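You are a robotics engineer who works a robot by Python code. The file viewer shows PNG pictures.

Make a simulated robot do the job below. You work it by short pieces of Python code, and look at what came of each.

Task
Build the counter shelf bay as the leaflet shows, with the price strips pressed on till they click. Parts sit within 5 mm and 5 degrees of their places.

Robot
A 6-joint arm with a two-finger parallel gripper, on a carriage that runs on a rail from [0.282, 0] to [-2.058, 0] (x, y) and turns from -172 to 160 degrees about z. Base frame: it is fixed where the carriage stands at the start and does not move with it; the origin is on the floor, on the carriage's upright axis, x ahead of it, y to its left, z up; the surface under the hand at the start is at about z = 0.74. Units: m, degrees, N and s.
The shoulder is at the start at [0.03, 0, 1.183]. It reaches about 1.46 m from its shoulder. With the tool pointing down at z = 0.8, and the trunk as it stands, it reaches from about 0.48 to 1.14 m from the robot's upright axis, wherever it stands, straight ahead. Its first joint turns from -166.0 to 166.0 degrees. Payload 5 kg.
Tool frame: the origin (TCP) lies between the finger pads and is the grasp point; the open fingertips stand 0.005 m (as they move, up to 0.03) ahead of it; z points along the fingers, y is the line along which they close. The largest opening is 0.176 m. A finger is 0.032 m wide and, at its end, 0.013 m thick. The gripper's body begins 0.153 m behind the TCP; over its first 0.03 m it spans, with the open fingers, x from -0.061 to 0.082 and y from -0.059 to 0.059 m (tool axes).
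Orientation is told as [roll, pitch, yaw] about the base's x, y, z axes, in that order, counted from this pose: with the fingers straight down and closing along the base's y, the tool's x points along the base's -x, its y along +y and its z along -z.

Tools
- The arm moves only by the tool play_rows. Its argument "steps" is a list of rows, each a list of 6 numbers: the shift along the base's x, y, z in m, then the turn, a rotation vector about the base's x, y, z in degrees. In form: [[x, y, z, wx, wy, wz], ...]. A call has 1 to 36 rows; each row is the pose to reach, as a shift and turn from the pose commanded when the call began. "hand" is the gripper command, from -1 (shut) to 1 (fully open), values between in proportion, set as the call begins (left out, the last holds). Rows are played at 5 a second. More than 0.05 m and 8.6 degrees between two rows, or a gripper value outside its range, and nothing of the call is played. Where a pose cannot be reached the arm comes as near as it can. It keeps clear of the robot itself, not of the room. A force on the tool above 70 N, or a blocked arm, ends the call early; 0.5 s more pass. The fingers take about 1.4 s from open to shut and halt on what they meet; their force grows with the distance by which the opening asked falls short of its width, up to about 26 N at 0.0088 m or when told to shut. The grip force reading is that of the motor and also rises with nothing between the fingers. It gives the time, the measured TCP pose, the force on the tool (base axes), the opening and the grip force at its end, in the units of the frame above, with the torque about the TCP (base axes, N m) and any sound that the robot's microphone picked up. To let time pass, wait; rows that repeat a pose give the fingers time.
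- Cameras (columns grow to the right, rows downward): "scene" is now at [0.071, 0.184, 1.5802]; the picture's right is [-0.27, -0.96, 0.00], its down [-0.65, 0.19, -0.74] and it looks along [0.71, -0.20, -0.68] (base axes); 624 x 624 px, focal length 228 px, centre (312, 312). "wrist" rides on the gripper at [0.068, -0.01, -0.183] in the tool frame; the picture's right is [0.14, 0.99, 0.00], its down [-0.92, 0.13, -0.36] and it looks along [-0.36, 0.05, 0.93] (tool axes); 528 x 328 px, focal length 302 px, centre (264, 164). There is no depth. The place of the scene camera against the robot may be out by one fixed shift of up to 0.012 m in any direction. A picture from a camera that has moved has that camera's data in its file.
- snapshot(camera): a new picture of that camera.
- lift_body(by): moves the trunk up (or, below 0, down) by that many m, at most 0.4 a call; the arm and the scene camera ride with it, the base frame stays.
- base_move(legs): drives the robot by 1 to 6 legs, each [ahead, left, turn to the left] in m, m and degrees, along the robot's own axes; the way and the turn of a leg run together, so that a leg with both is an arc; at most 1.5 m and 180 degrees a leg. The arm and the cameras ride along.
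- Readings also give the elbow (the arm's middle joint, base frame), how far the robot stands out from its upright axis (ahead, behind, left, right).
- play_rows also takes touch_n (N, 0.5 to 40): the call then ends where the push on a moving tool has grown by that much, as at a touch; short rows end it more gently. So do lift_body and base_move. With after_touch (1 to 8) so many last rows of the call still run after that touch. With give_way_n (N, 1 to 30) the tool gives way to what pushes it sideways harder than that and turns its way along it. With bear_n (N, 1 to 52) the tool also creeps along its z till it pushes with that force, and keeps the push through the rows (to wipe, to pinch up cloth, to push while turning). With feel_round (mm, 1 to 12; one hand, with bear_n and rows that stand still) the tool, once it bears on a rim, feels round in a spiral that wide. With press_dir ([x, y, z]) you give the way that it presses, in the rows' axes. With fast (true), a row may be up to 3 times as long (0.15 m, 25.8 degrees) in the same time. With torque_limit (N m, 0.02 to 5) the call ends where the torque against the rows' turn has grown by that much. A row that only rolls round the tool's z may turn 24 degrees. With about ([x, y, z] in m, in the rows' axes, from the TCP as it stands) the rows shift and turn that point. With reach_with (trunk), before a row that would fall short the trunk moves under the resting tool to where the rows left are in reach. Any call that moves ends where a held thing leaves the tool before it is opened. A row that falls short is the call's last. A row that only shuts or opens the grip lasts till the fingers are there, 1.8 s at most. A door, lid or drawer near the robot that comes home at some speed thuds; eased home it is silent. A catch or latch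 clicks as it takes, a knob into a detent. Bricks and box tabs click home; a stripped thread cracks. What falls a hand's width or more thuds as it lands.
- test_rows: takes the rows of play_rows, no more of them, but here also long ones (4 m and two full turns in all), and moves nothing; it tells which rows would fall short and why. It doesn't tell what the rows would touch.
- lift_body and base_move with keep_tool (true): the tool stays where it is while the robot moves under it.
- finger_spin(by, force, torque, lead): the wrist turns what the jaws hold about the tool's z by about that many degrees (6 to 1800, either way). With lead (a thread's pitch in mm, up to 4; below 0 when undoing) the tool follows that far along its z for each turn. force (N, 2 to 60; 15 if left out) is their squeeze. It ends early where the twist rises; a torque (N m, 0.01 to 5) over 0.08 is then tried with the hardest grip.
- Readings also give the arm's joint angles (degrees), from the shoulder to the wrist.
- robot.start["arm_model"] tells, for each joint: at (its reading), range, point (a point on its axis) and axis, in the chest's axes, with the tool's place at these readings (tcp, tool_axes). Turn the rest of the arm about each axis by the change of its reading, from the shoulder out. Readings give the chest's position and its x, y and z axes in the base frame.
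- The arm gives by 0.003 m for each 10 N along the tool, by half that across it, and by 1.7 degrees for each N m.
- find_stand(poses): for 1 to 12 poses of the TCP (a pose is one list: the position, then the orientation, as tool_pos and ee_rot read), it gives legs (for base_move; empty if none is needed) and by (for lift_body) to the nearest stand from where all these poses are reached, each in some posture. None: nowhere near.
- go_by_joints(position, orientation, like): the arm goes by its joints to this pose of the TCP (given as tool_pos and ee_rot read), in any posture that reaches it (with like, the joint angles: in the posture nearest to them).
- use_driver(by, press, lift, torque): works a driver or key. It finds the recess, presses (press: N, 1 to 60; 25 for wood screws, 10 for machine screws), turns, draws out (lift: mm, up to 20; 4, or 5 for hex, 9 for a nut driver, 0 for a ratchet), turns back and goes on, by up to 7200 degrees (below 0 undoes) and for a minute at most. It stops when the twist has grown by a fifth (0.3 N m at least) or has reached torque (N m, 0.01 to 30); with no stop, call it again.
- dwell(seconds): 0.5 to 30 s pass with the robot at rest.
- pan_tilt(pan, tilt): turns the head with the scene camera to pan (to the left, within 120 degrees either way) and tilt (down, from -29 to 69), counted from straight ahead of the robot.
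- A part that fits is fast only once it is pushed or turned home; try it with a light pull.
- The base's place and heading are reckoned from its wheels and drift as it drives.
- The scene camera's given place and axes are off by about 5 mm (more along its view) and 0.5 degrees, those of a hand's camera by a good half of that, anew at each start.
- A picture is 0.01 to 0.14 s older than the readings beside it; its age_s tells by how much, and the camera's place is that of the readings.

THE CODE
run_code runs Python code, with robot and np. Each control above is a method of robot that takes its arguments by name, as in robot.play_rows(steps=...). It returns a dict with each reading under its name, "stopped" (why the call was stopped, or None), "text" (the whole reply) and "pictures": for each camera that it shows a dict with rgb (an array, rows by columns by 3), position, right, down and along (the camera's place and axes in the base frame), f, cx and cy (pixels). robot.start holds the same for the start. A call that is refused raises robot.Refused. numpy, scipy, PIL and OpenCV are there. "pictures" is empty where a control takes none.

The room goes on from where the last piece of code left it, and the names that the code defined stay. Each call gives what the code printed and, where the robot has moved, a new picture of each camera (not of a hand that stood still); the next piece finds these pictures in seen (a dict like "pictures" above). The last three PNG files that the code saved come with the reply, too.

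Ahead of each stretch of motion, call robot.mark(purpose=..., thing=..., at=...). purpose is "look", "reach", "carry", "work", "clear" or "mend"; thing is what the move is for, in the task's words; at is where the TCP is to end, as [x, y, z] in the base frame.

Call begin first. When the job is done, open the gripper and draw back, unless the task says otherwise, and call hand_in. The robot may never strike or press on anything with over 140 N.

Request:
begin()

```text
The code runs in /workdir/runs/start0.
time: 0.0
tool_pos: [0.6694, -0.2045, 1.0582]
ee_rot: [0.0, 0.0, 0.1]
wrist_force: [0.5, -0.2, -0.2]
wrist_torque: [0.02, 0.01, 0.02]
finger_gap: 0.1761
finger_force: 0.0
joint angles: [17.8, 28.1, 0.0, 113.8, 0.0, 38.0, -17.8]
elbow: [0.3592, -0.1071, 1.7341]
trunk travel left (down, up): [-0.15, 0.2]
robot x, y, heading: [0.0026, 0.0017, 0.1]
stands out: [0.737, 2.288, 0.352, 0.325]
chest position: [-0.0004, -0.0014, 1.1829]
chest axes: [[1.0, 0.0, 0.0], [0.0, 1.0, 0.0], [0.0, 0.0, 1.0]]
head pan, tilt: [-15.9, 42.5]
at 0 s; pictures: scene, wrist
```

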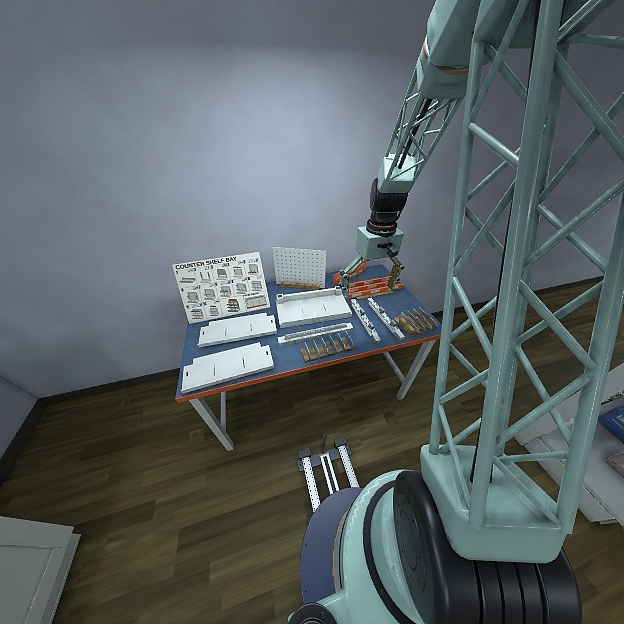

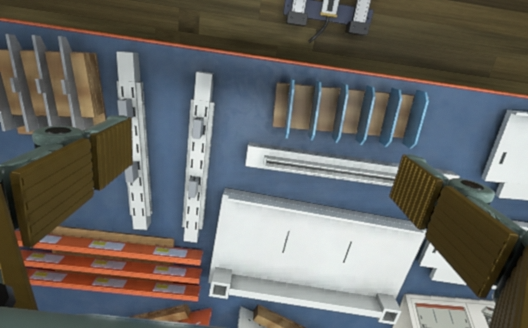

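```python
from PIL import Image
import cv2, json
st=robot.start
print({k:v for k,v in st.items() if k not in('pictures','text')})
for k,p in st['pictures'].items():
    print(k,{a:b for a,b in p.items() if a!='rgb'})
im=st['pictures']['scene']['rgb']
Image.fromarray(im[230:410,160:460]).resize((1500,900),Image.LANCZOS).save('a.png')
Image.fromarray(im[245:330,165:280]).resize((1150,850),Image.LANCZOS).save('b.png')
Image.fromarray(st['pictures']['wrist']['rgb']).resize((1584,984),Image.LANCZOS).save('c.png')
```

```text
{'stopped': None, 'time': 0.0, 'tool_pos': [0.6694, -0.2045, 1.0582], 'ee_rot': [0.0, 0.0, 0.1], 'wrist_force': [0.5, -0.2, -0.2], 'wrist_torque': [0.02, 0.01, 0.02], 'finger_gap': 0.1761, 'finger_force': 0.0, 'joint angles': [17.8, 28.1, 0.0, 113.8, 0.0, 38.0, -17.8], 'elbow': [0.3592, -0.1071, 1.7341], 'trunk travel left (down, up)': [-0.15, 0.2], 'robot x, y, heading': [0.0026, 0.0017, 0.1], 'stands out': [0.737, 2.288, 0.352, 0.325], 'chest position': [-0.0004, -0.0014, 1.1829], 'chest axes': [[1.0, 0.0, 0.0], [0.0, 1.0, 0.0], [0.0, 0.0, 1.0]], 'head pan, tilt': [-15.9, 42.5], 'arm_model': {'at': [17.77, 28.14, 0.0, 113.81, -0.01, 38.04, -17.76], 'range': [[-164.0, 164.0], [-84.0, 118.0], [0.0, 0.0], [2.0, 147.0], [-164.0, 164.0], [-115.0, 115.0], [-172.0, 172.0]], 'point': [[0.03, 0.0, -0.178], [0.03, 0.0, 0.0], [0.1175, -0.0281, 0.1718], [0.3595, -0.1056, 0.5516], [0.4816, -0.1447, 0.4608], [0.6694, -0.2049, 0.2089], [0.6694, -0.2049, 0.1389]], 'axis': [[0.0, 0.0, -1.0], [0.3051, 0.9523, 0.0], [0.0, 0.0, 0.0], [0.3051, 0.9523, 0.0], [0.5869, -0.1881, -0.7875], [0.3051, 0.9523, -0.0001], [0.0001, -0.0001, -1.0]], 'slides': [False, False, False, False, False, False, False], 'tcp': [0.6694, -0.2049, -0.1241], 'tool_axes': [[-1.0, 0.0, -0.0001], [0.0,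 1.0, -0.0001], [0.0001, -0.0001, -1.0]]}}
scene {'position': array([0.071 , 0.184 , 1.5802]), 'right': array([-0.2745, -0.9616,  0.    ]), 'down': array([-0.6493,  0.1854, -0.7376]), 'along': array([ 0.7093, -0.2025, -0.6753]), 'f': 228.3, 'cx': 312.0, 'cy': 312.0, 'age_s': 0.025}
wrist {'position': array([ 0.6002, -0.2149,  1.2418]), 'right': array([-0.1385,  0.9904, -0.0014]), 'down': array([0.9231, 0.1296, 0.3622]), 'along': array([ 0.3589,  0.0489, -0.9321]), 'f': 301.9, 'cx': 264.0, 'cy': 164.0, 'age_s': 0.032}
at 0 s; pictures: a.png, b.png, c.png
```

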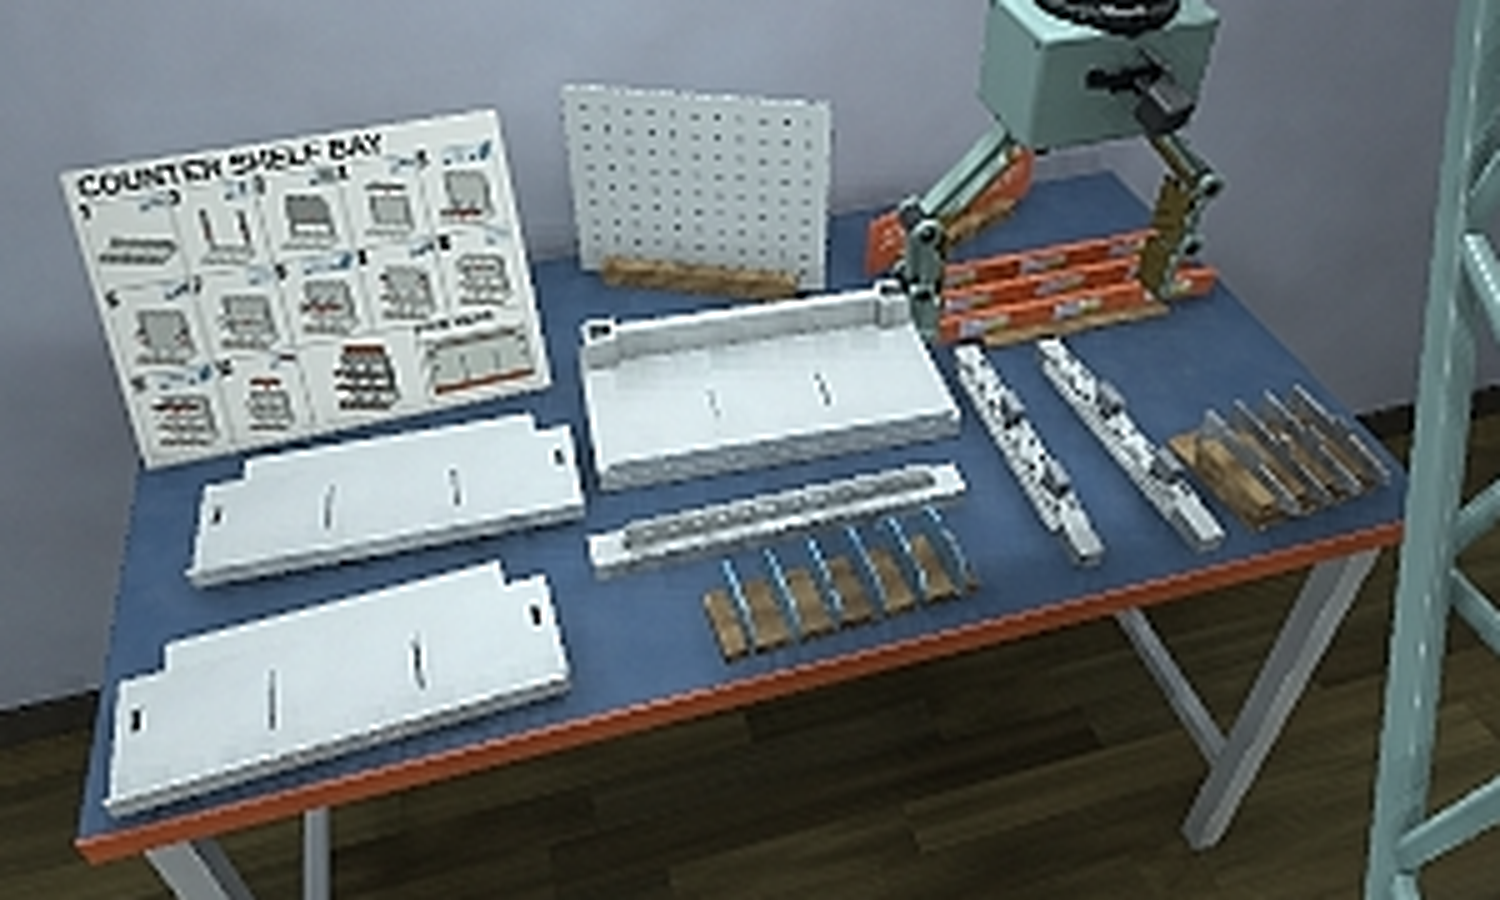

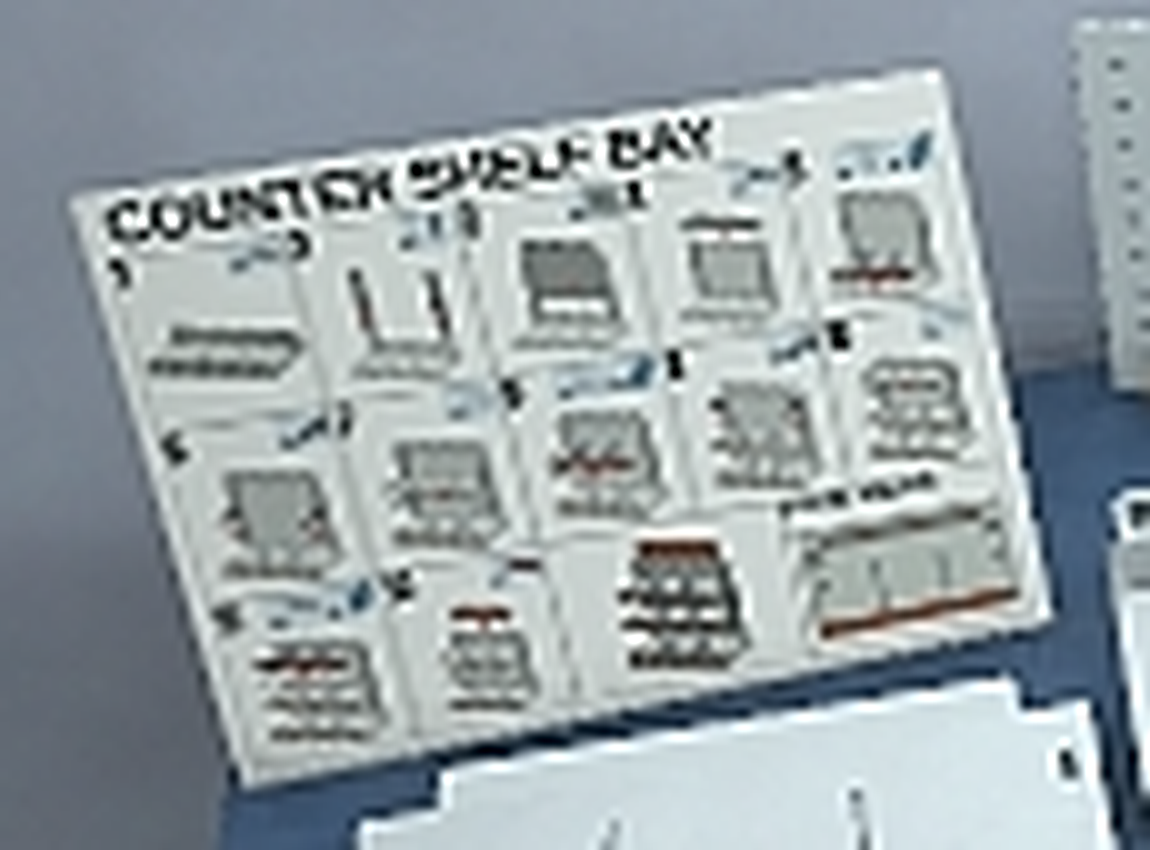

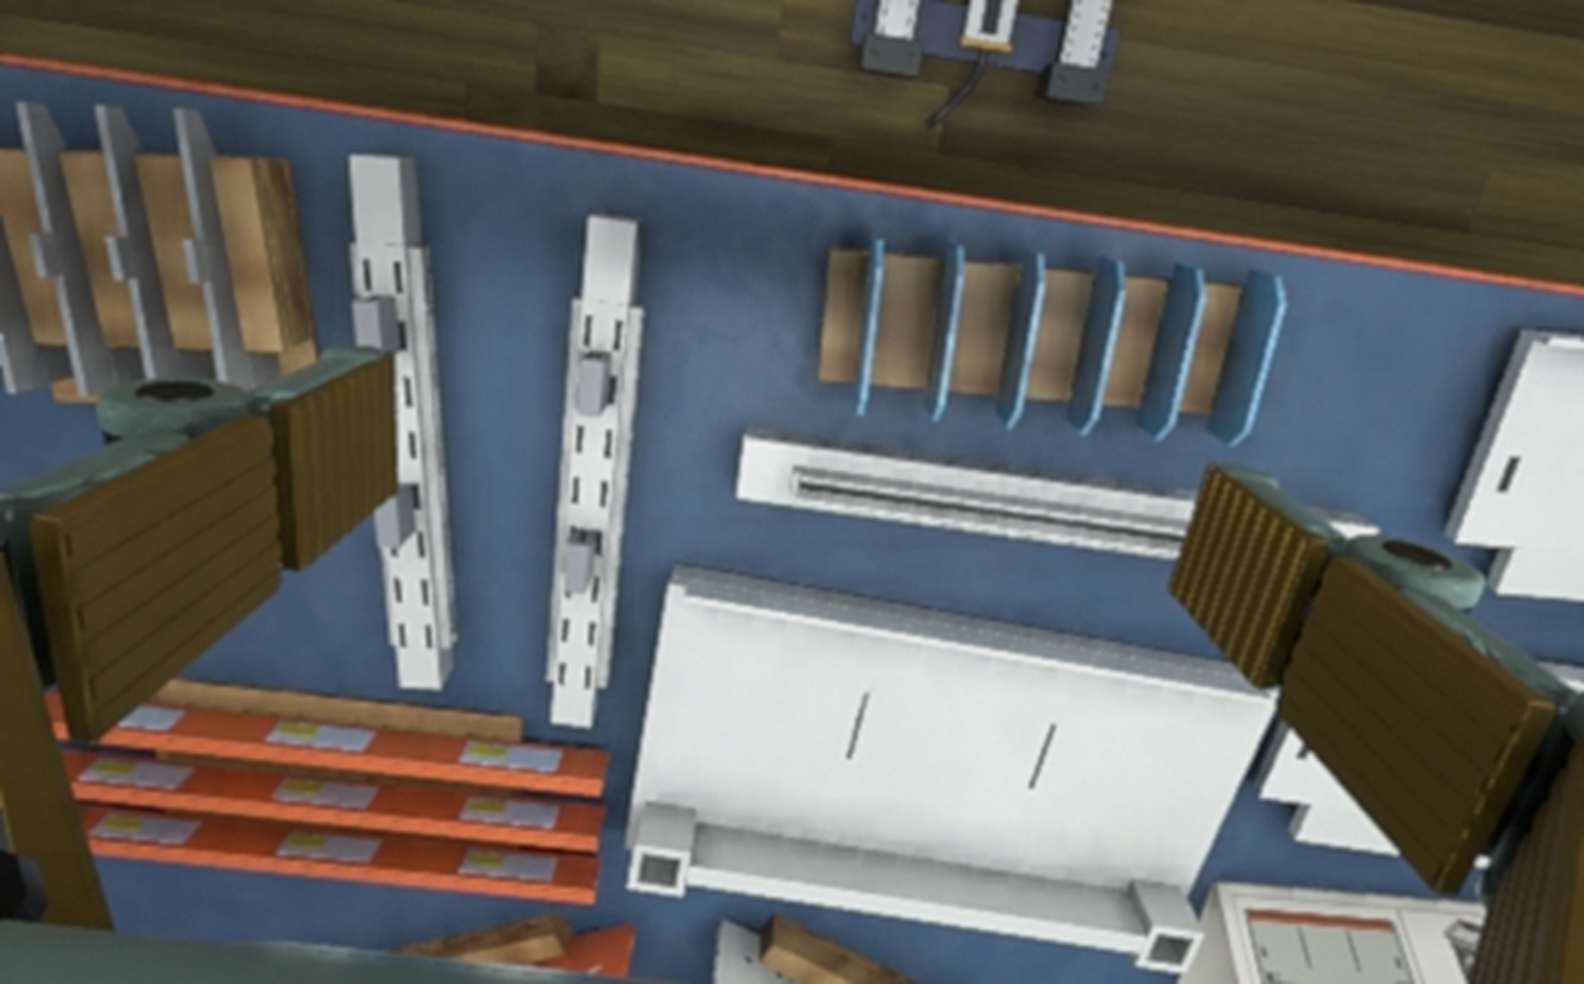

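```python
from scipy.spatial.transform import Rotation as Rot
np.set_printoptions(precision=4,suppress=True,linewidth=160)
def ray(p,u,v):
    d=p['along']+p['right']*(u-p['cx'])/p['f']+p['down']*(v-p['cy'])/p['f']
    return np.array(p['position']),d/np.linalg.norm(d)
def onz(p,u,v,z):
    o,d=ray(p,u,v); return o+d*(z-o[2])/d[2]
def onplane(p,u,v,p0,n):
    o,d=ray(p,u,v); return o+d*np.dot(np.array(p0)-o,n)/np.dot(d,n)
def proj(p,X):
    X=np.asarray(X,float)-p['position']
    z=X@p['along']
    return np.stack([p['cx']+p['f']*(X@p['right'])/z,p['cy']+p['f']*(X@p['down'])/z],-1)
def tri(obs):
    A=np.zeros((3,3));b=np.zeros(3)
    for p,u,v in obs:
        o,d=ray(p,u,v);M=np.eye(3)-np.outer(d,d);A+=M;b+=M@o
    X=np.linalg.solve(A,b)
    return X,[np.round(proj(p,X)-[u,v],1) for p,u,v in obs]
def ortho(p,z,x0,x1,y0,y1,res=0.001,name=None,grid=0.05):
    # top view: up = +x, right = -y
    xs=np.arange(x1,x0,-res); ys=np.arange(y1,y0,-res)
    X=np.stack(np.broadcast_arrays(xs[:,None],ys[None,:],z),-1)
    uv=proj(p,X).astype(np.float32)
    im=cv2.remap(p['rgb'],uv[...,0]-0.5,uv[...,1]-0.5,cv2.INTER_CUBIC)
    im=np.ascontiguousarray(im)
    if grid:
        for x in np.arange(np.ceil(x0/grid)*grid,x1,grid):
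            r=int(round((x1-x)/res)); cv2.line(im,(0,r),(12,r),(255,255,0),1); cv2.putText(im,'%.3f'%x,(14,r+4),0,0.4,(255,255,0),1)
            for y in np.arange(np.ceil(y0/grid)*grid,y1,grid):
                c=int(round((y1-y)/res)); cv2.drawMarker(im,(c,r),(255,0,255),cv2.MARKER_CROSS,5,1)
        for y in np.arange(np.ceil(y0/grid)*grid,y1,grid):
            c=int(round((y1-y)/res)); cv2.line(im,(c,0),(c,12),(255,255,0),1); cv2.putText(im,'%.3f'%y,(c-20,24),0,0.4,(255,255,0),1)
    if name: Image.fromarray(im).save(name)
    return im
def crop(p,u0,v0,u1,v1,s,name,grid=10,pts=None):
    im=p['rgb'] if isinstance(p,dict) else p
    c=np.array(Image.fromarray(im[v0:v1,u0:u1]).resize((int((u1-u0)*s),int((v1-v0)*s)),Image.BICUBIC))
    if grid:
        for u in range(-(-u0//grid)*grid,u1,grid):
            x=int((u-u0)*s); cv2.line(c,(x,0),(x,8),(255,255,0),1); cv2.putText(c,str(u),(x-10,20),0,0.38,(255,255,0),1)
        for v in range(-(-v0//grid)*grid,v1,grid):
            y=int((v-v0)*s); cv2.line(c,(0,y),(8,y),(255,255,0),1); cv2.putText(c,str(v),(10,y+4),0,0.38,(255,255,0),1)
    if pts is not None:
        for u,v in pts: cv2.drawMarker(c,(int((u-u0)*s),int((v-v0)*s)),(255,0,255),cv2.MARKER_CROSS,9,1)
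    if name: Image.fromarray(c).save(name)
    return c
S0=st['pictures']['scene'];W0=st['pictures']['wrist']
ortho(S0,0.74,0.45,1.25,-0.7,0.7,0.001,'a.png',0.1)
ortho(W0,0.74,0.45,1.25,-0.7,0.7,0.001,'b.png',0.1)
# leaflet corners
for u,v in [(189,323),(270,307)]: print(onz(S0,u,v,0.74))
print(st['text'])
```

```text
[1.0472 0.5676 0.74  ]
[1.0576 0.1462 0.74  ]
time: 0.0
tool_pos: [0.6694, -0.2045, 1.0582]
ee_rot: [0.0, 0.0, 0.1]
wrist_force: [0.5, -0.2, -0.2]
wrist_torque: [0.02, 0.01, 0.02]
finger_gap: 0.1761
finger_force: 0.0
joint angles: [17.8, 28.1, 0.0, 113.8, 0.0, 38.0, -17.8]
elbow: [0.3592, -0.1071, 1.7341]
trunk travel left (down, up): [-0.15, 0.2]
robot x, y, heading: [0.0026, 0.0017, 0.1]
stands out: [0.737, 2.288, 0.352, 0.325]
chest position: [-0.0004, -0.0014, 1.1829]
chest axes: [[1.0, 0.0, 0.0], [0.0, 1.0, 0.0], [0.0, 0.0, 1.0]]
head pan, tilt: [-15.9, 42.5]
at 0 s; pictures: a.png, b.png
```

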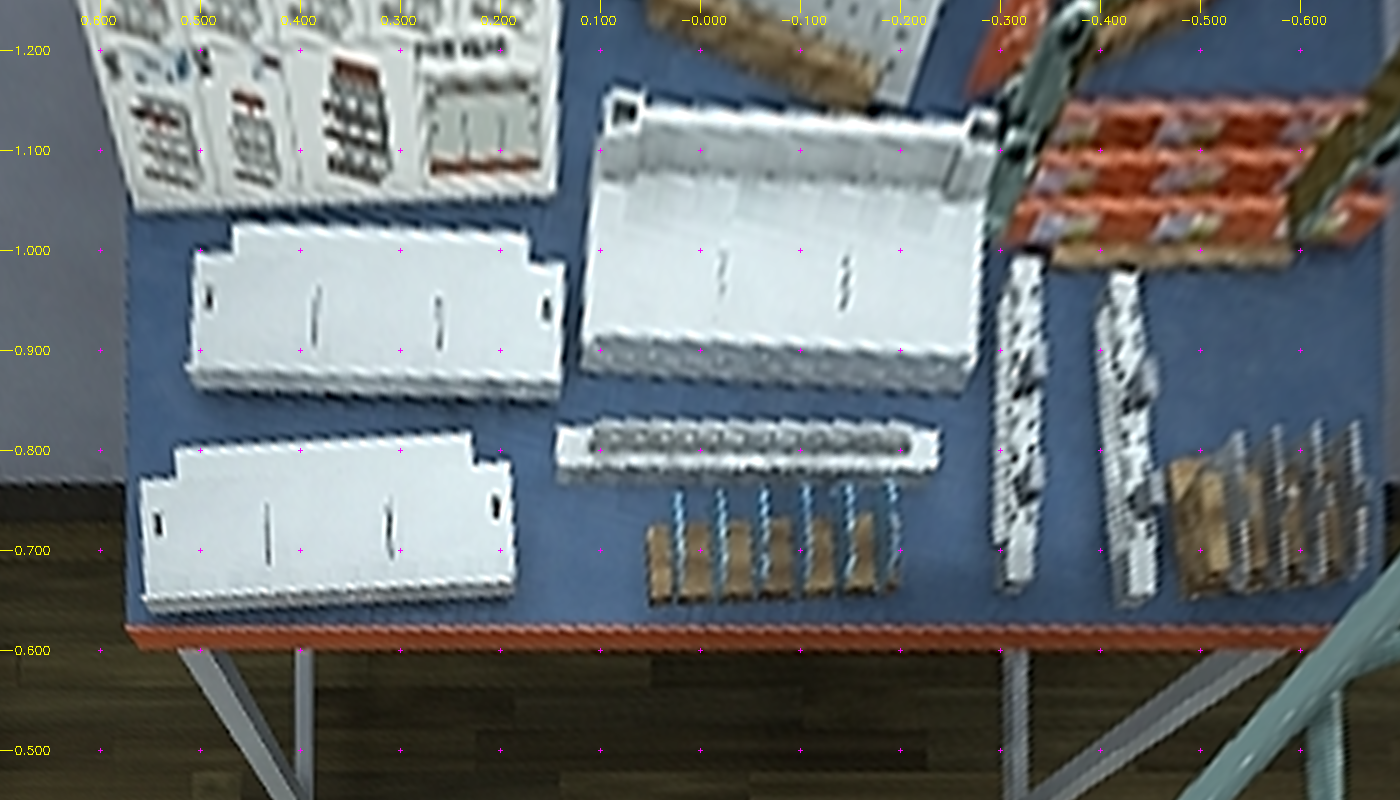

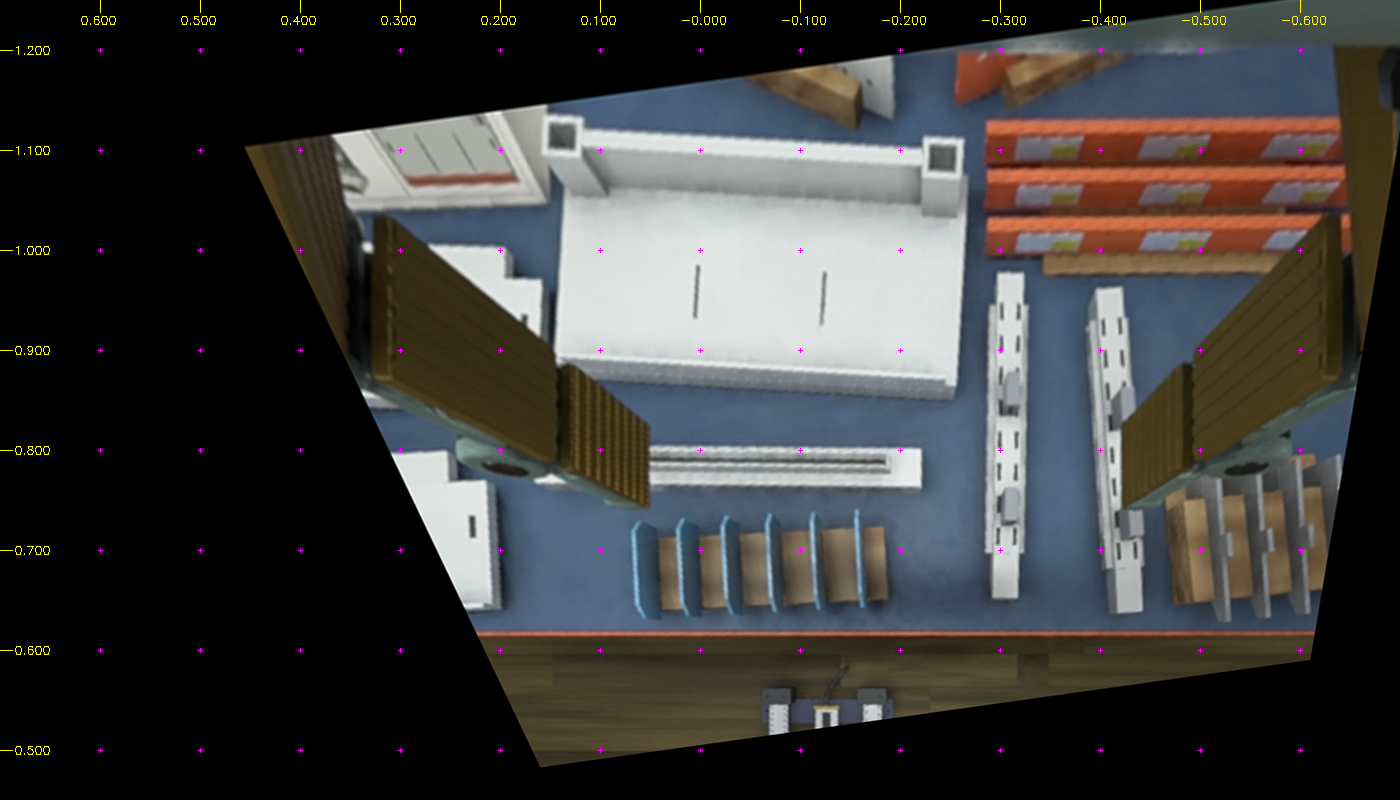

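```python
import time
bl=onz(S0,189,323.5,0.74); br=onz(S0,270,307,0.74)
e=(br-bl)/np.linalg.norm(br-bl)
tl=onplane(S0,172,264.3,bl,e); tr=onplane(S0,259,252,br,e)
print(bl,br,tl,tr,np.linalg.norm(tl-bl),np.linalg.norm(tr-br))
# back panel
for u,v in [(276,285),(324.5,290)]: print(onz(S0,u,v,0.745))
for u,v in [(334,285),(366,270)]: print(onz(S0,u,v,0.745))
print([m for m in dir(robot) if not m.startswith('_')])
import inspect
for m in ['play_rows','test_rows','go_by_joints','find_stand','base_move','snapshot','mark','lift_body','pan_tilt']:
    try: print(m,inspect.signature(getattr(robot,m)))
    except Exception as ex: print(m,ex)
```

```text
[1.0433 0.5672 0.74  ] [1.0576 0.1462 0.74  ] [1.2009 0.5725 0.9991] [1.1918 0.1508 1.0084] 0.30324571748628676 0.3000850780066259
[1.2489 0.0806 0.745 ]
[ 1.1172 -0.1934  0.745 ]
[ 1.1499 -0.2663  0.745 ]
[ 1.2532 -0.5343  0.745 ]
['Refused', 'start']
play_rows (**given)
test_rows (**given)
go_by_joints (**given)
find_stand (**given)
base_move (**given)
snapshot (**given)
mark (**given)
lift_body (**given)
pan_tilt (**given)
at 0 s; pictures: none, as the robot has not moved
```

```python
from scipy.spatial.transform import Slerp
import pickle,os
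R0=np.array([[-1,0,0],[0,1,0],[0,0,-1.]])
def Rm(r=0,p=0,y=0): return Rot.from_euler('xyz',[r,p,y],degrees=True).as_matrix()@R0
def rpy(R): return Rot.from_matrix(R@R0.T).as_euler('xyz',degrees=True)
def Rx(a): return Rot.from_euler('x',a,degrees=True).as_matrix()
def Ry(a): return Rot.from_euler('y',a,degrees=True).as_matrix()
def Rz(a): return Rot.from_euler('z',a,degrees=True).as_matrix()
def A(*a): return np.array(a,float)
class G: pass
g=G(); g.last=st; g.p=np.array(st['tool_pos']); g.R=Rm(*st['ee_rot']); P={}
def meas(r=None):
    r=r or g.last
    return np.array(r['tool_pos']),Rm(*r['ee_rot'])
def brief(r):
    ks=['time','tool_pos','ee_rot','wrist_force','wrist_torque','finger_gap','finger_force','joint angles']
    print(' | '.join('%s %s'%(k.replace('wrist_','').replace('finger_','f_'),r.get(k)) for k in ks))
    skip=set(ks+['elbow','trunk travel left (down, up)','robot x, y, heading','stands out','chest position','chest axes','head pan, tilt'])
    for l in r['text'].split('\n'):
        if l.split(':')[0] not in skip and l.strip(): print('   >>',l)
def sync(r):
    g.last=r; g.p,g.R=meas(r)
def ang(Ra,Rb): return np.degrees(Rot.from_matrix(Rb@Ra.T).magnitude())
def path(wps,v=0.04,w=7.5,p0=None,Ra=None,smooth=True,ease=True):
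    # wps: list of (pos,R[,v]) ; returns list of poses, one per row
    p=g.p if p0 is None else p0; R=g.R if Ra is None else Ra
    ps=[p];Rs=[R];ts=[0.]
    for wp in wps:
        q=np.array(wp[0],float) if wp[0] is not None else ps[-1]; Q=wp[1] if wp[1] is not None else Rs[-1]
        vv=wp[2] if len(wp)>2 else v
        dt=max(np.linalg.norm(q-ps[-1])/vv,ang(Rs[-1],Q)/w,1e-6)
        ps.append(q);Rs.append(Q);ts.append(ts[-1]+dt)
    ts=np.array(ts);ps=np.array(ps);T=ts[-1]
    sl=Slerp(ts,Rot.from_matrix(np.array(Rs)))
    if ease and T>2:
        n=int(np.ceil(T+1.0)); d=np.ones(n); d[0]=0.55; d[-1]=0.45
    else:
        n=max(1,int(np.ceil(T))); d=np.ones(n)
    tt=np.minimum(np.cumsum(d)/d.sum()*T,T)
    return [(np.array([np.interp(t,ts,ps[:,i]) for i in range(3)]),sl(t).as_matrix()) for t in tt]
def rows_of(poses,p=None,R=None):
    p=g.p if p is None else p; R=g.R if R is None else R
    return [[float(x) for x in np.r_[q-p,np.degrees(Rot.from_matrix(Q@R.T).as_rotvec())]] for q,Q in poses]
def hand_for(gap): return float(np.clip(2*gap/0.176-1,-1,1))
def play(poses,hand=None,quiet=False,**kw):
    r=None
    while poses:
        ch,poses=poses[:36],poses[36:]
        a=dict(kw)
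        if hand is not None: a['hand']=hand
        r=robot.play_rows(steps=rows_of(ch),**a); g.last=r
        mp,mR=meas(r)
        if r['stopped'] or any(k in kw for k in('give_way_n','bear_n')) or np.linalg.norm(mp-ch[-1][0])>0.02:
            sync(r)
            if r['stopped'] or poses: break
        else: g.p,g.R=ch[-1]
    if not quiet: brief(r)
    return r
def go(wps,hand=None,v=0.04,w=7.5,hold=0,quiet=False,**kw):
    ps=path(wps,v,w); ps+= [ps[-1]]*hold
    return play(ps,hand,quiet,**kw)
def test(wps,v=0.1,w=20):
    ps=path(wps,v,w,ease=False)
    r=robot.test_rows(steps=rows_of(ps[:36])); print(r['text']); return r
def keep(name,r=None,cam='wrist'):
    p=robot.snapshot(camera=cam)['pictures'][cam]
    p=dict(p); p['tcp'],p['R']=meas(); p['gap']=g.last['finger_gap']; P[name]=p
    with open(name+'.pkl','wb') as f: pickle.dump(p,f)
    return p
def mark(purpose,thing,at): robot.mark(purpose=purpose,thing=thing,at=[float(x) for x in at])
P['S0']=S0;P['W0']=W0
mark('look','leaflet and parts',g.p+[0.2,0,0])
r=robot.base_move(legs=[[0.2,0,0]]); sync(r); print(r['text'])
keep('W1');keep('S1',cam='scene')
```

```text
time: 1.9
tool_pos: [0.8693, -0.2061, 1.0581]
ee_rot: [0.0, 0.0, 0.0]
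wrist_force: [0.0, 0.8, -0.1]
wrist_torque: [0.03, 0.02, -0.02]
finger_gap: 0.1756
finger_force: 0.1
joint angles: [17.8, 28.2, 0.0, 113.8, 0.0, 38.1, -17.7]
elbow: [0.5574, -0.1051, 1.7332]
trunk travel left (down, up): [-0.15, 0.2]
robot x, y, heading: [0.197, -0.0002, -0.1]
stands out: [0.738, 2.487, 0.352, 0.325]
chest position: [0.1991, -0.0016, 1.1831]
chest axes: [[1.0, -0.0009, -0.0001], [0.0009, 1.0, 0.0], [0.0001, 0.0, 1.0]]
head pan, tilt: [-15.9, 42.5]
at 2 s; pictures: scene, wrist
```

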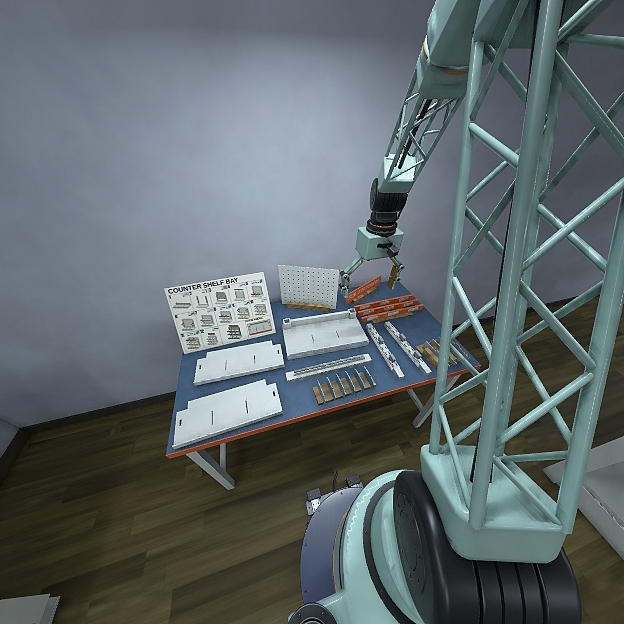

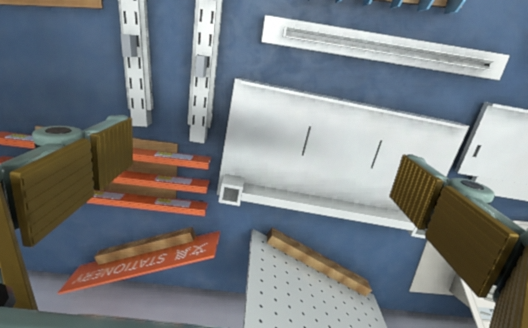

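```python
crop(P['S1'],155,255,480,460,4.5,'a.png',20)
crop(P['W1'],0,0,528,328,3,'b.png',20)
# camera mount in tool frame
p=P['W1'];CT=p['R'].T@(p['position']-p['tcp']);CR=p['R'].T@np.stack([p['right'],p['down'],p['along']],1)
print(CT,CR)
def cam_at(pos,R):
    M=R@CR
    return dict(position=np.array(pos)+R@CT,right=M[:,0],down=M[:,1],along=M[:,2],f=301.9,cx=264.,cy=164.)
LC=[bl,br,tr,tl]
for pos,R in [((1.03,0.37,0.93),Rm(0,-39,0)),((1.03,0.37,0.95),Rm(0,-30,0))]:
    print(proj(cam_at(pos,R),LC)); test([(pos,R)])
```

```text
[ 0.0688 -0.0092 -0.1848] [[ 0.1381 -0.9232 -0.3586]
 [ 0.9904  0.1287  0.0504]
 [-0.0003 -0.3621  0.9321]]
[[466.0415  34.8318]
 [ 57.3614 -15.6422]
 [  9.8746 286.3227]
 [429.3238 321.1111]]
every row is in reach
[[443.3854  50.5119]
 [ 76.3626   6.8163]
 [ -0.2485 289.9824]
 [435.9822 327.4398]]
every row is in reach
at 2 s; pictures: scene, wrist, a.png, b.png
```

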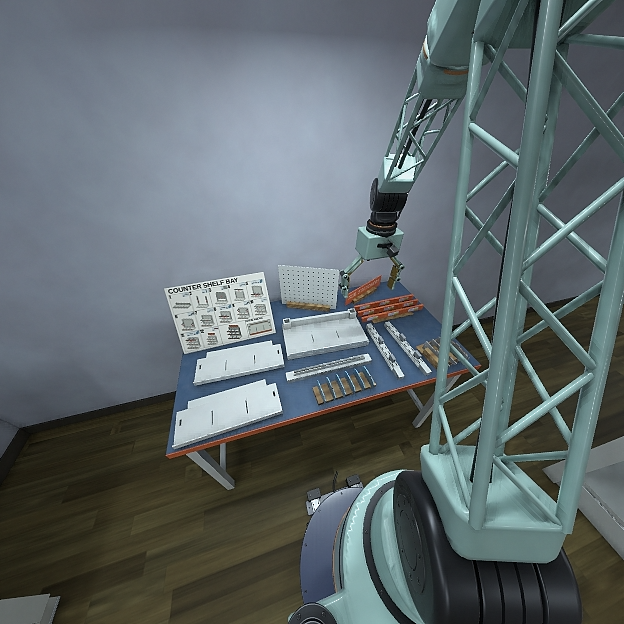

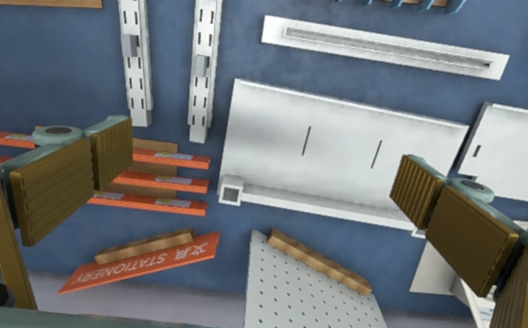

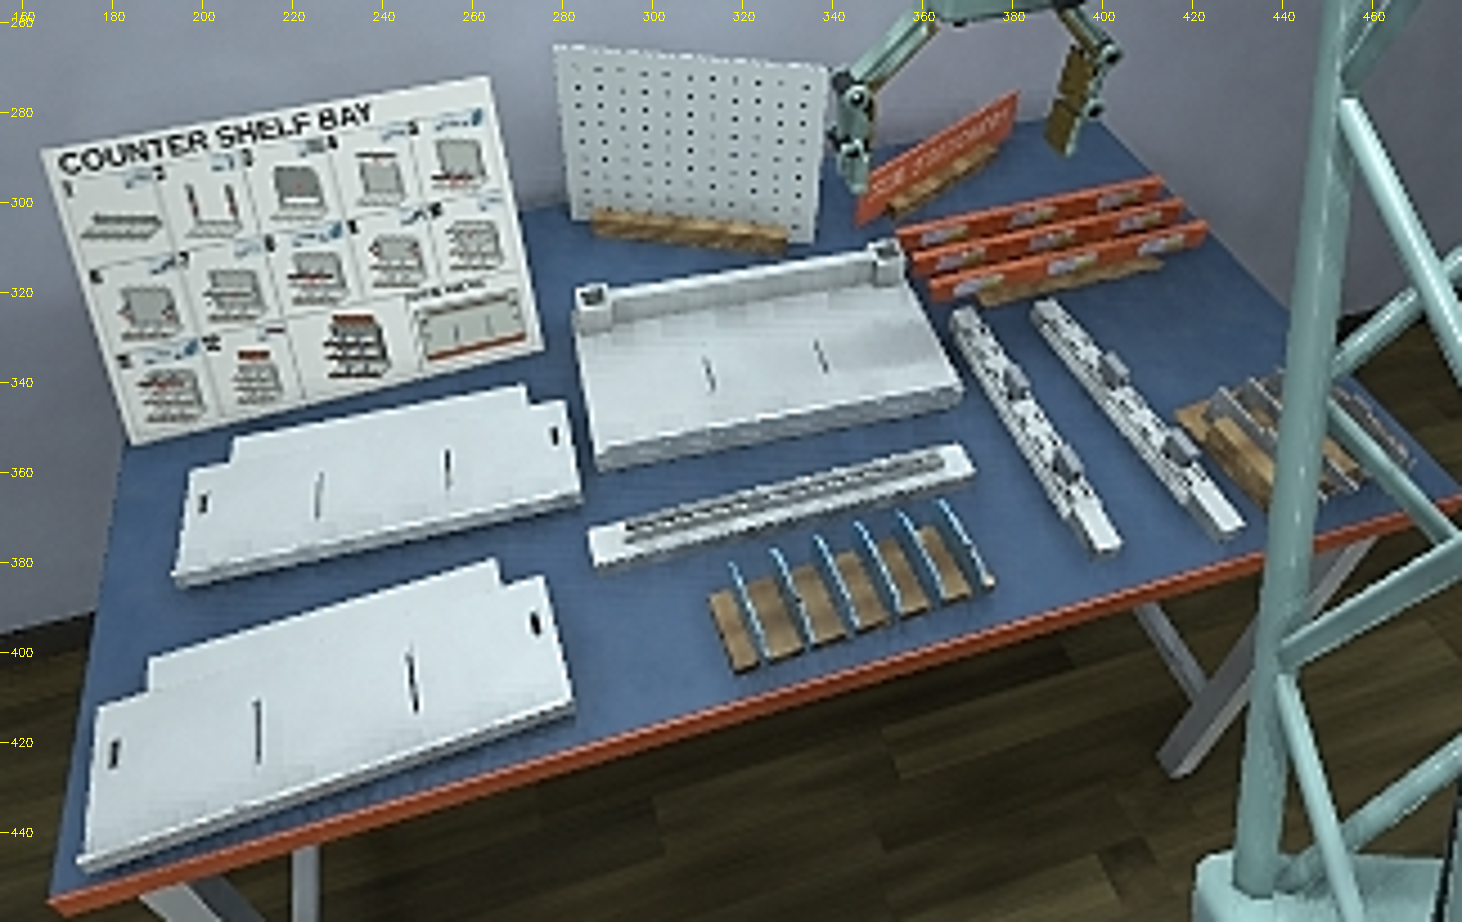

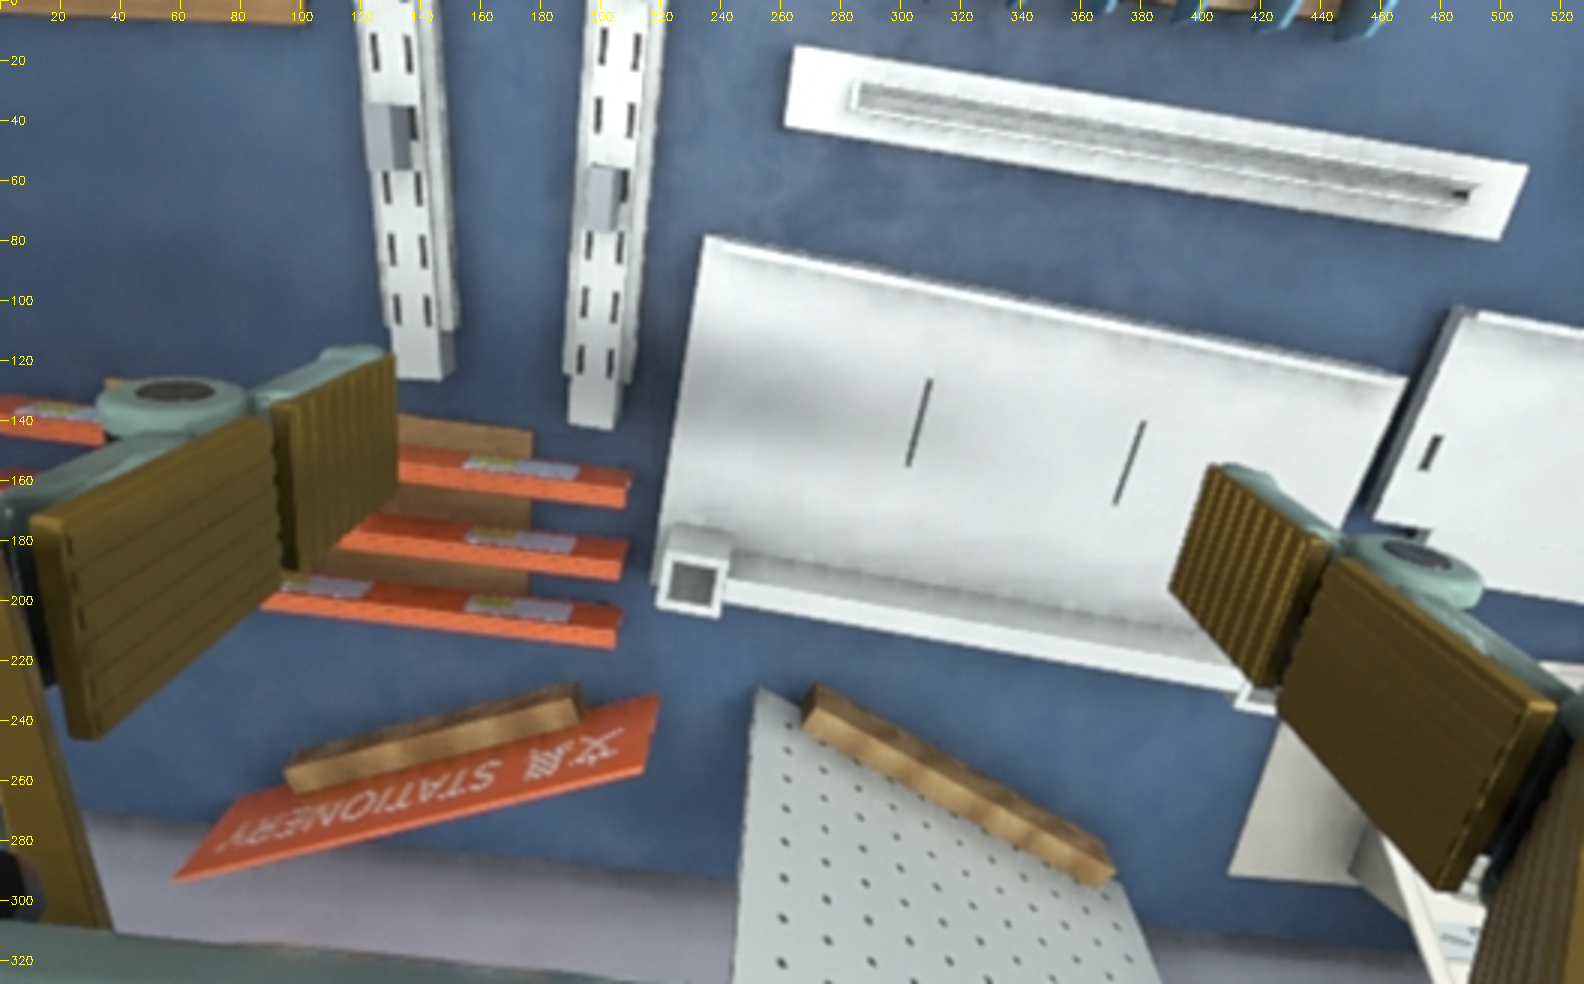

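```python
mark('look','leaflet',(1.03,0.37,0.94))
go([((0.93,0.05,1.0),Rm(0,-15,0))]); keep('W2')
go([((1.03,0.37,0.94),Rm(0,-35,0))]); keep('L0')
def leaf(p,C,name,res=0.0003):
    bl_,br_,tr_,tl_=C
    w=int(0.42/res);h=int(0.297/res)
    a,b=np.meshgrid(np.linspace(0,1,w),np.linspace(0,1,h))
    X=tl_+a[...,None]*(tr_-tl_)+b[...,None]*(bl_-tl_)
    uv=proj(p,X).astype(np.float32)
    im=cv2.remap(p['rgb'],uv[...,0]-.5,uv[...,1]-.5,cv2.INTER_LANCZOS4)
    if name: Image.fromarray(im).save(name)
    return im
leaf(P['L0'],LC,'a.png')
crop(P['W2'],0,0,528,328,3,'b.png',20)
```

```text
time 3.9 | tool_pos [0.9305, 0.0502, 1.0012] | ee_rot [-0.4, -15.0, 0.1] | force [-0.2, 0.3, 0.4] | torque [-0.03, -0.03, -0.03] | f_gap 0.1759 | f_force 0.0 | joint angles [-5.0, 30.0, 0.0, 123.2, -8.1, 12.0, 12.7]
   >> joints allow a turn about the tool's z of: [160.0, -180.0]
time 6.7 | tool_pos [1.03, 0.3711, 0.9415] | ee_rot [-0.3, -34.8, -0.1] | force [0.3, -0.2, 0.3] | torque [0.01, 0.01, 0.04] | f_gap 0.1759 | f_force 0.0 | joint angles [-31.5, 43.4, 0.0, 112.1, -107.9, 18.6, 135.7]
   >> joints allow a turn about the tool's z of: [30.0, -310.0]
at 7 s; pictures: scene, wrist, a.png, b.png
```

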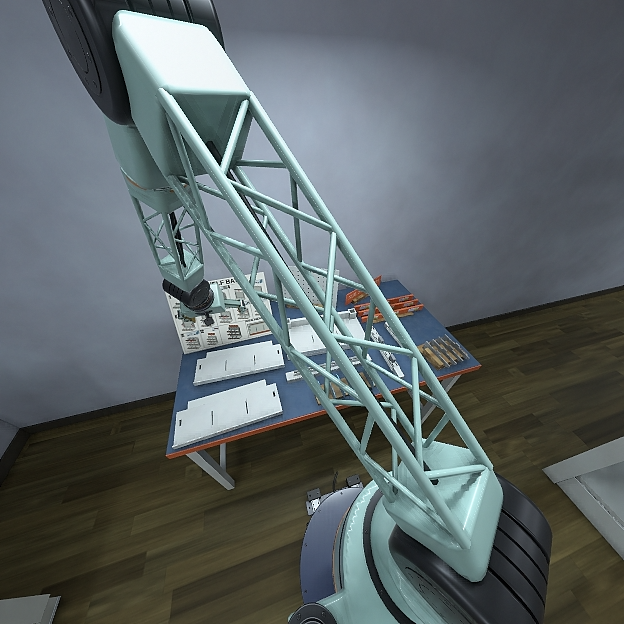

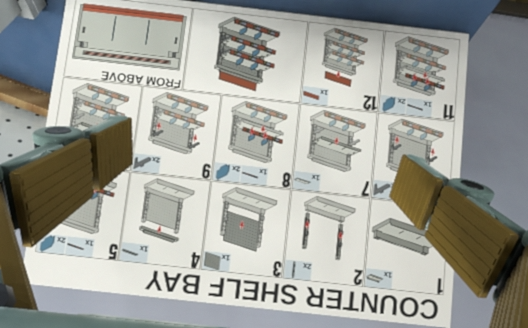

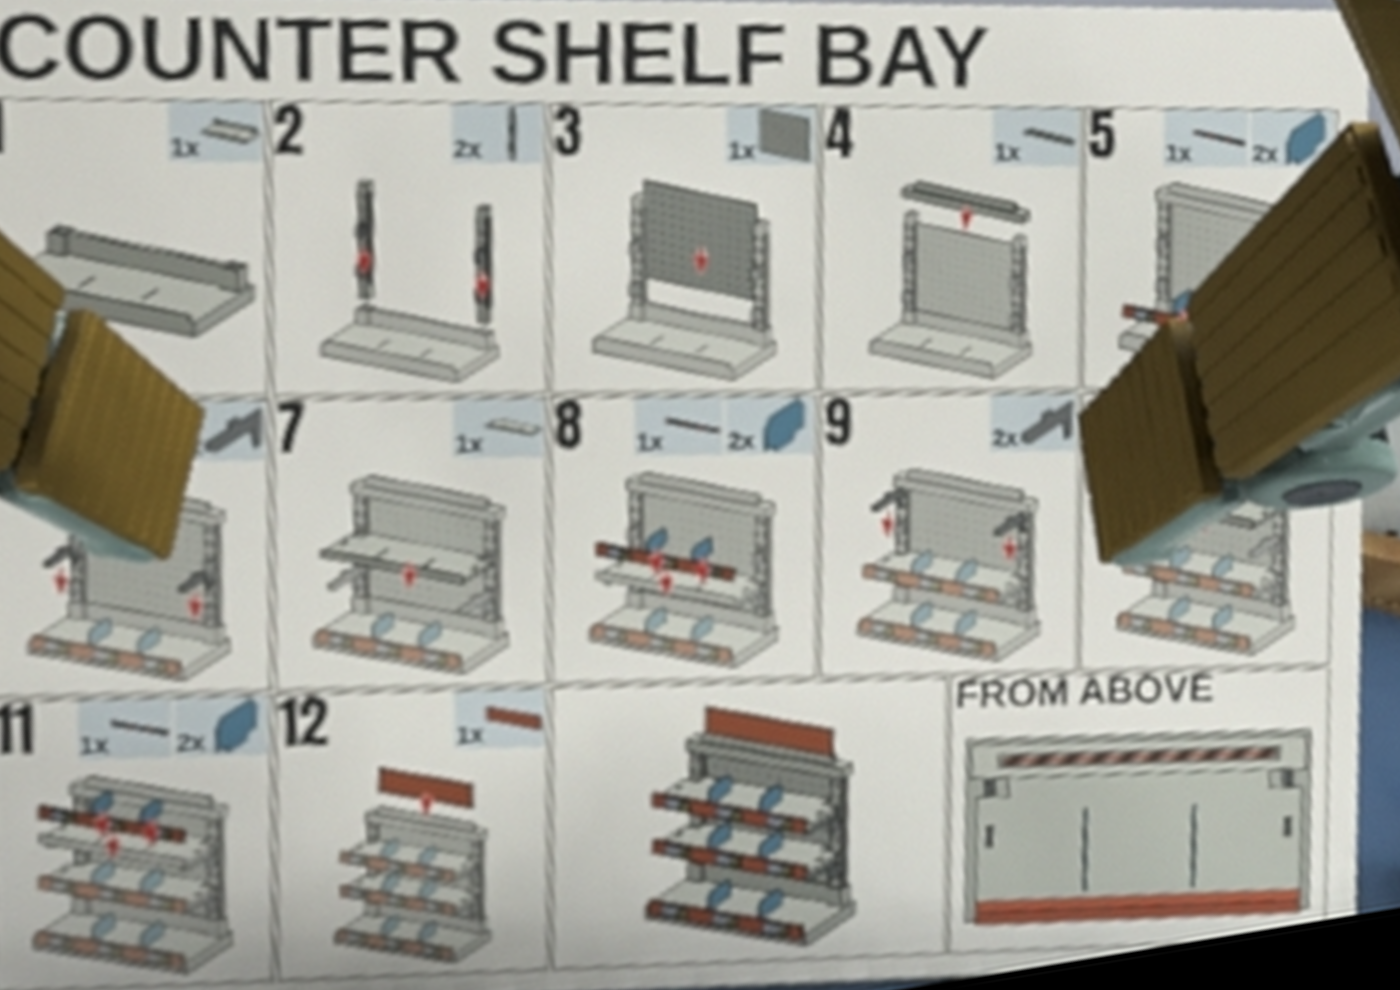

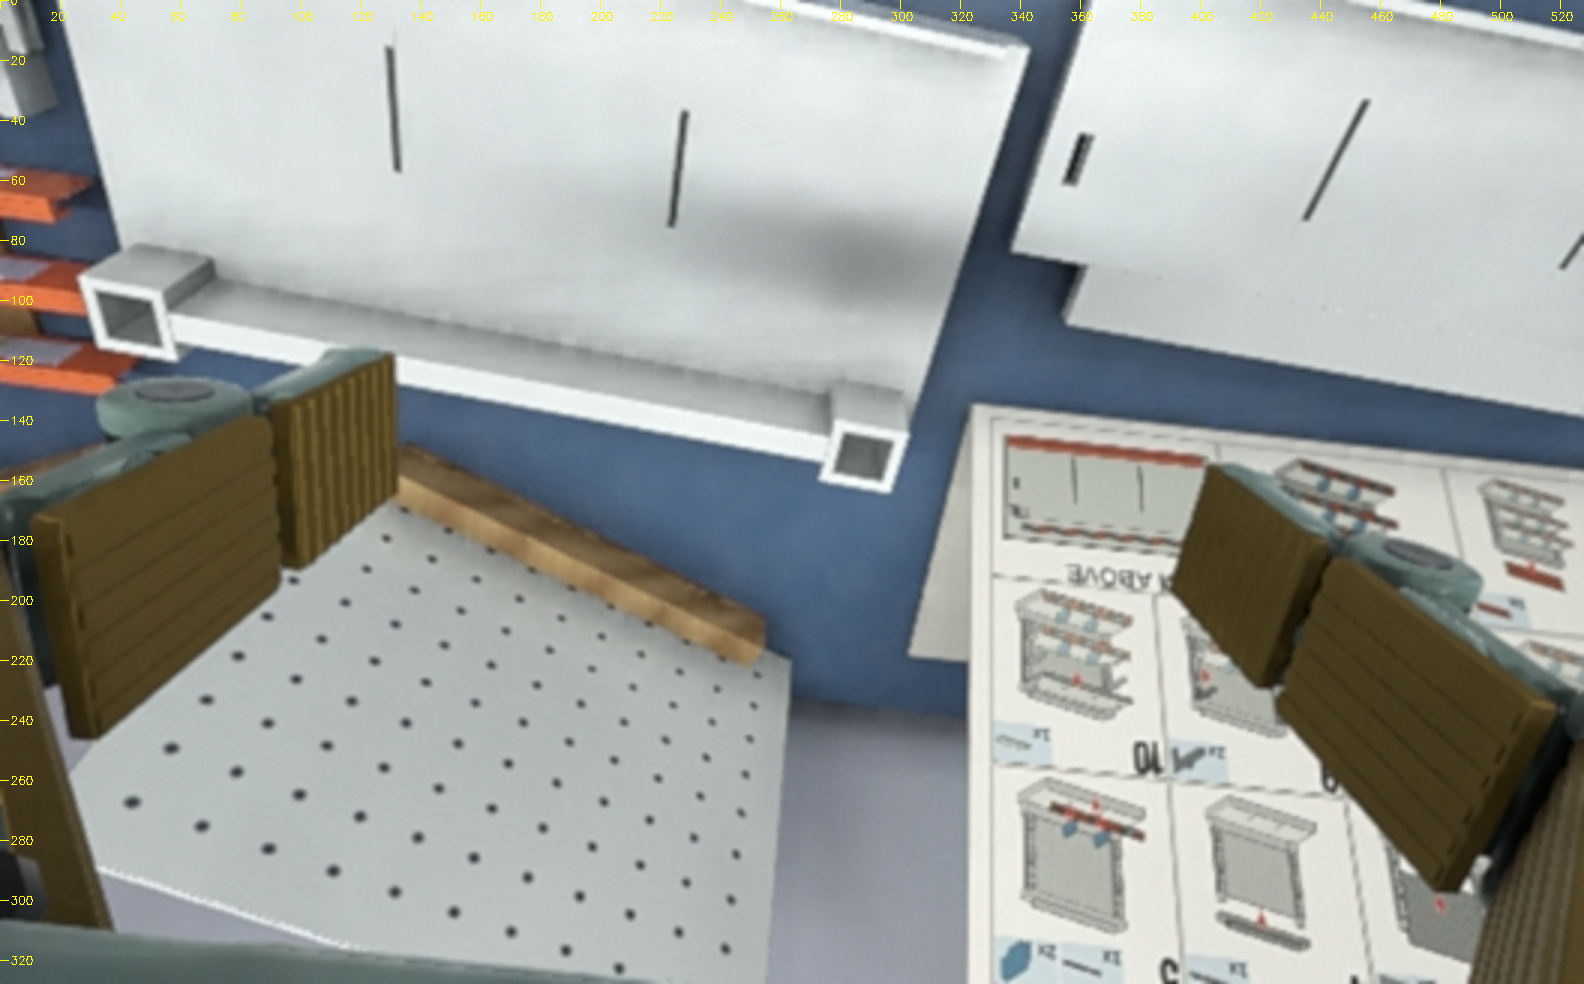

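```python
def keepavg(name,n=6,cam='wrist'):
    p=keep(name,cam=cam); acc=p['rgb'].astype(float)
    for i in range(n-1): acc+=robot.snapshot(camera=cam)['pictures'][cam]['rgb']
    p['rgb']=np.round(acc/n).astype(np.uint8); p['f32']=(acc/n).astype(np.float32)
    with open(name+'.pkl','wb') as f: pickle.dump(p,f)
    return p
def sharp(im,s=1.0,a=1.5):
    f=im.astype(np.float32); b=cv2.GaussianBlur(f,(0,0),s); return np.clip(f+a*(f-b),0,255).astype(np.uint8)
p=keepavg('L0',8)
q=dict(p); q['rgb']=sharp(p['rgb'],1.0,1.5)
im=leaf(q,LC,None,0.00015)
Image.fromarray(im[180:800,500:2200]).save('a.png')
Image.fromarray(im[780:1400,0:2200]).resize((1760,496),Image.LANCZOS).save('b.png')
Image.fromarray(im[1340:1960,1080:2700]).save('c.png')
```

```text
at 7 s; pictures: a.png, b.png, c.png
```

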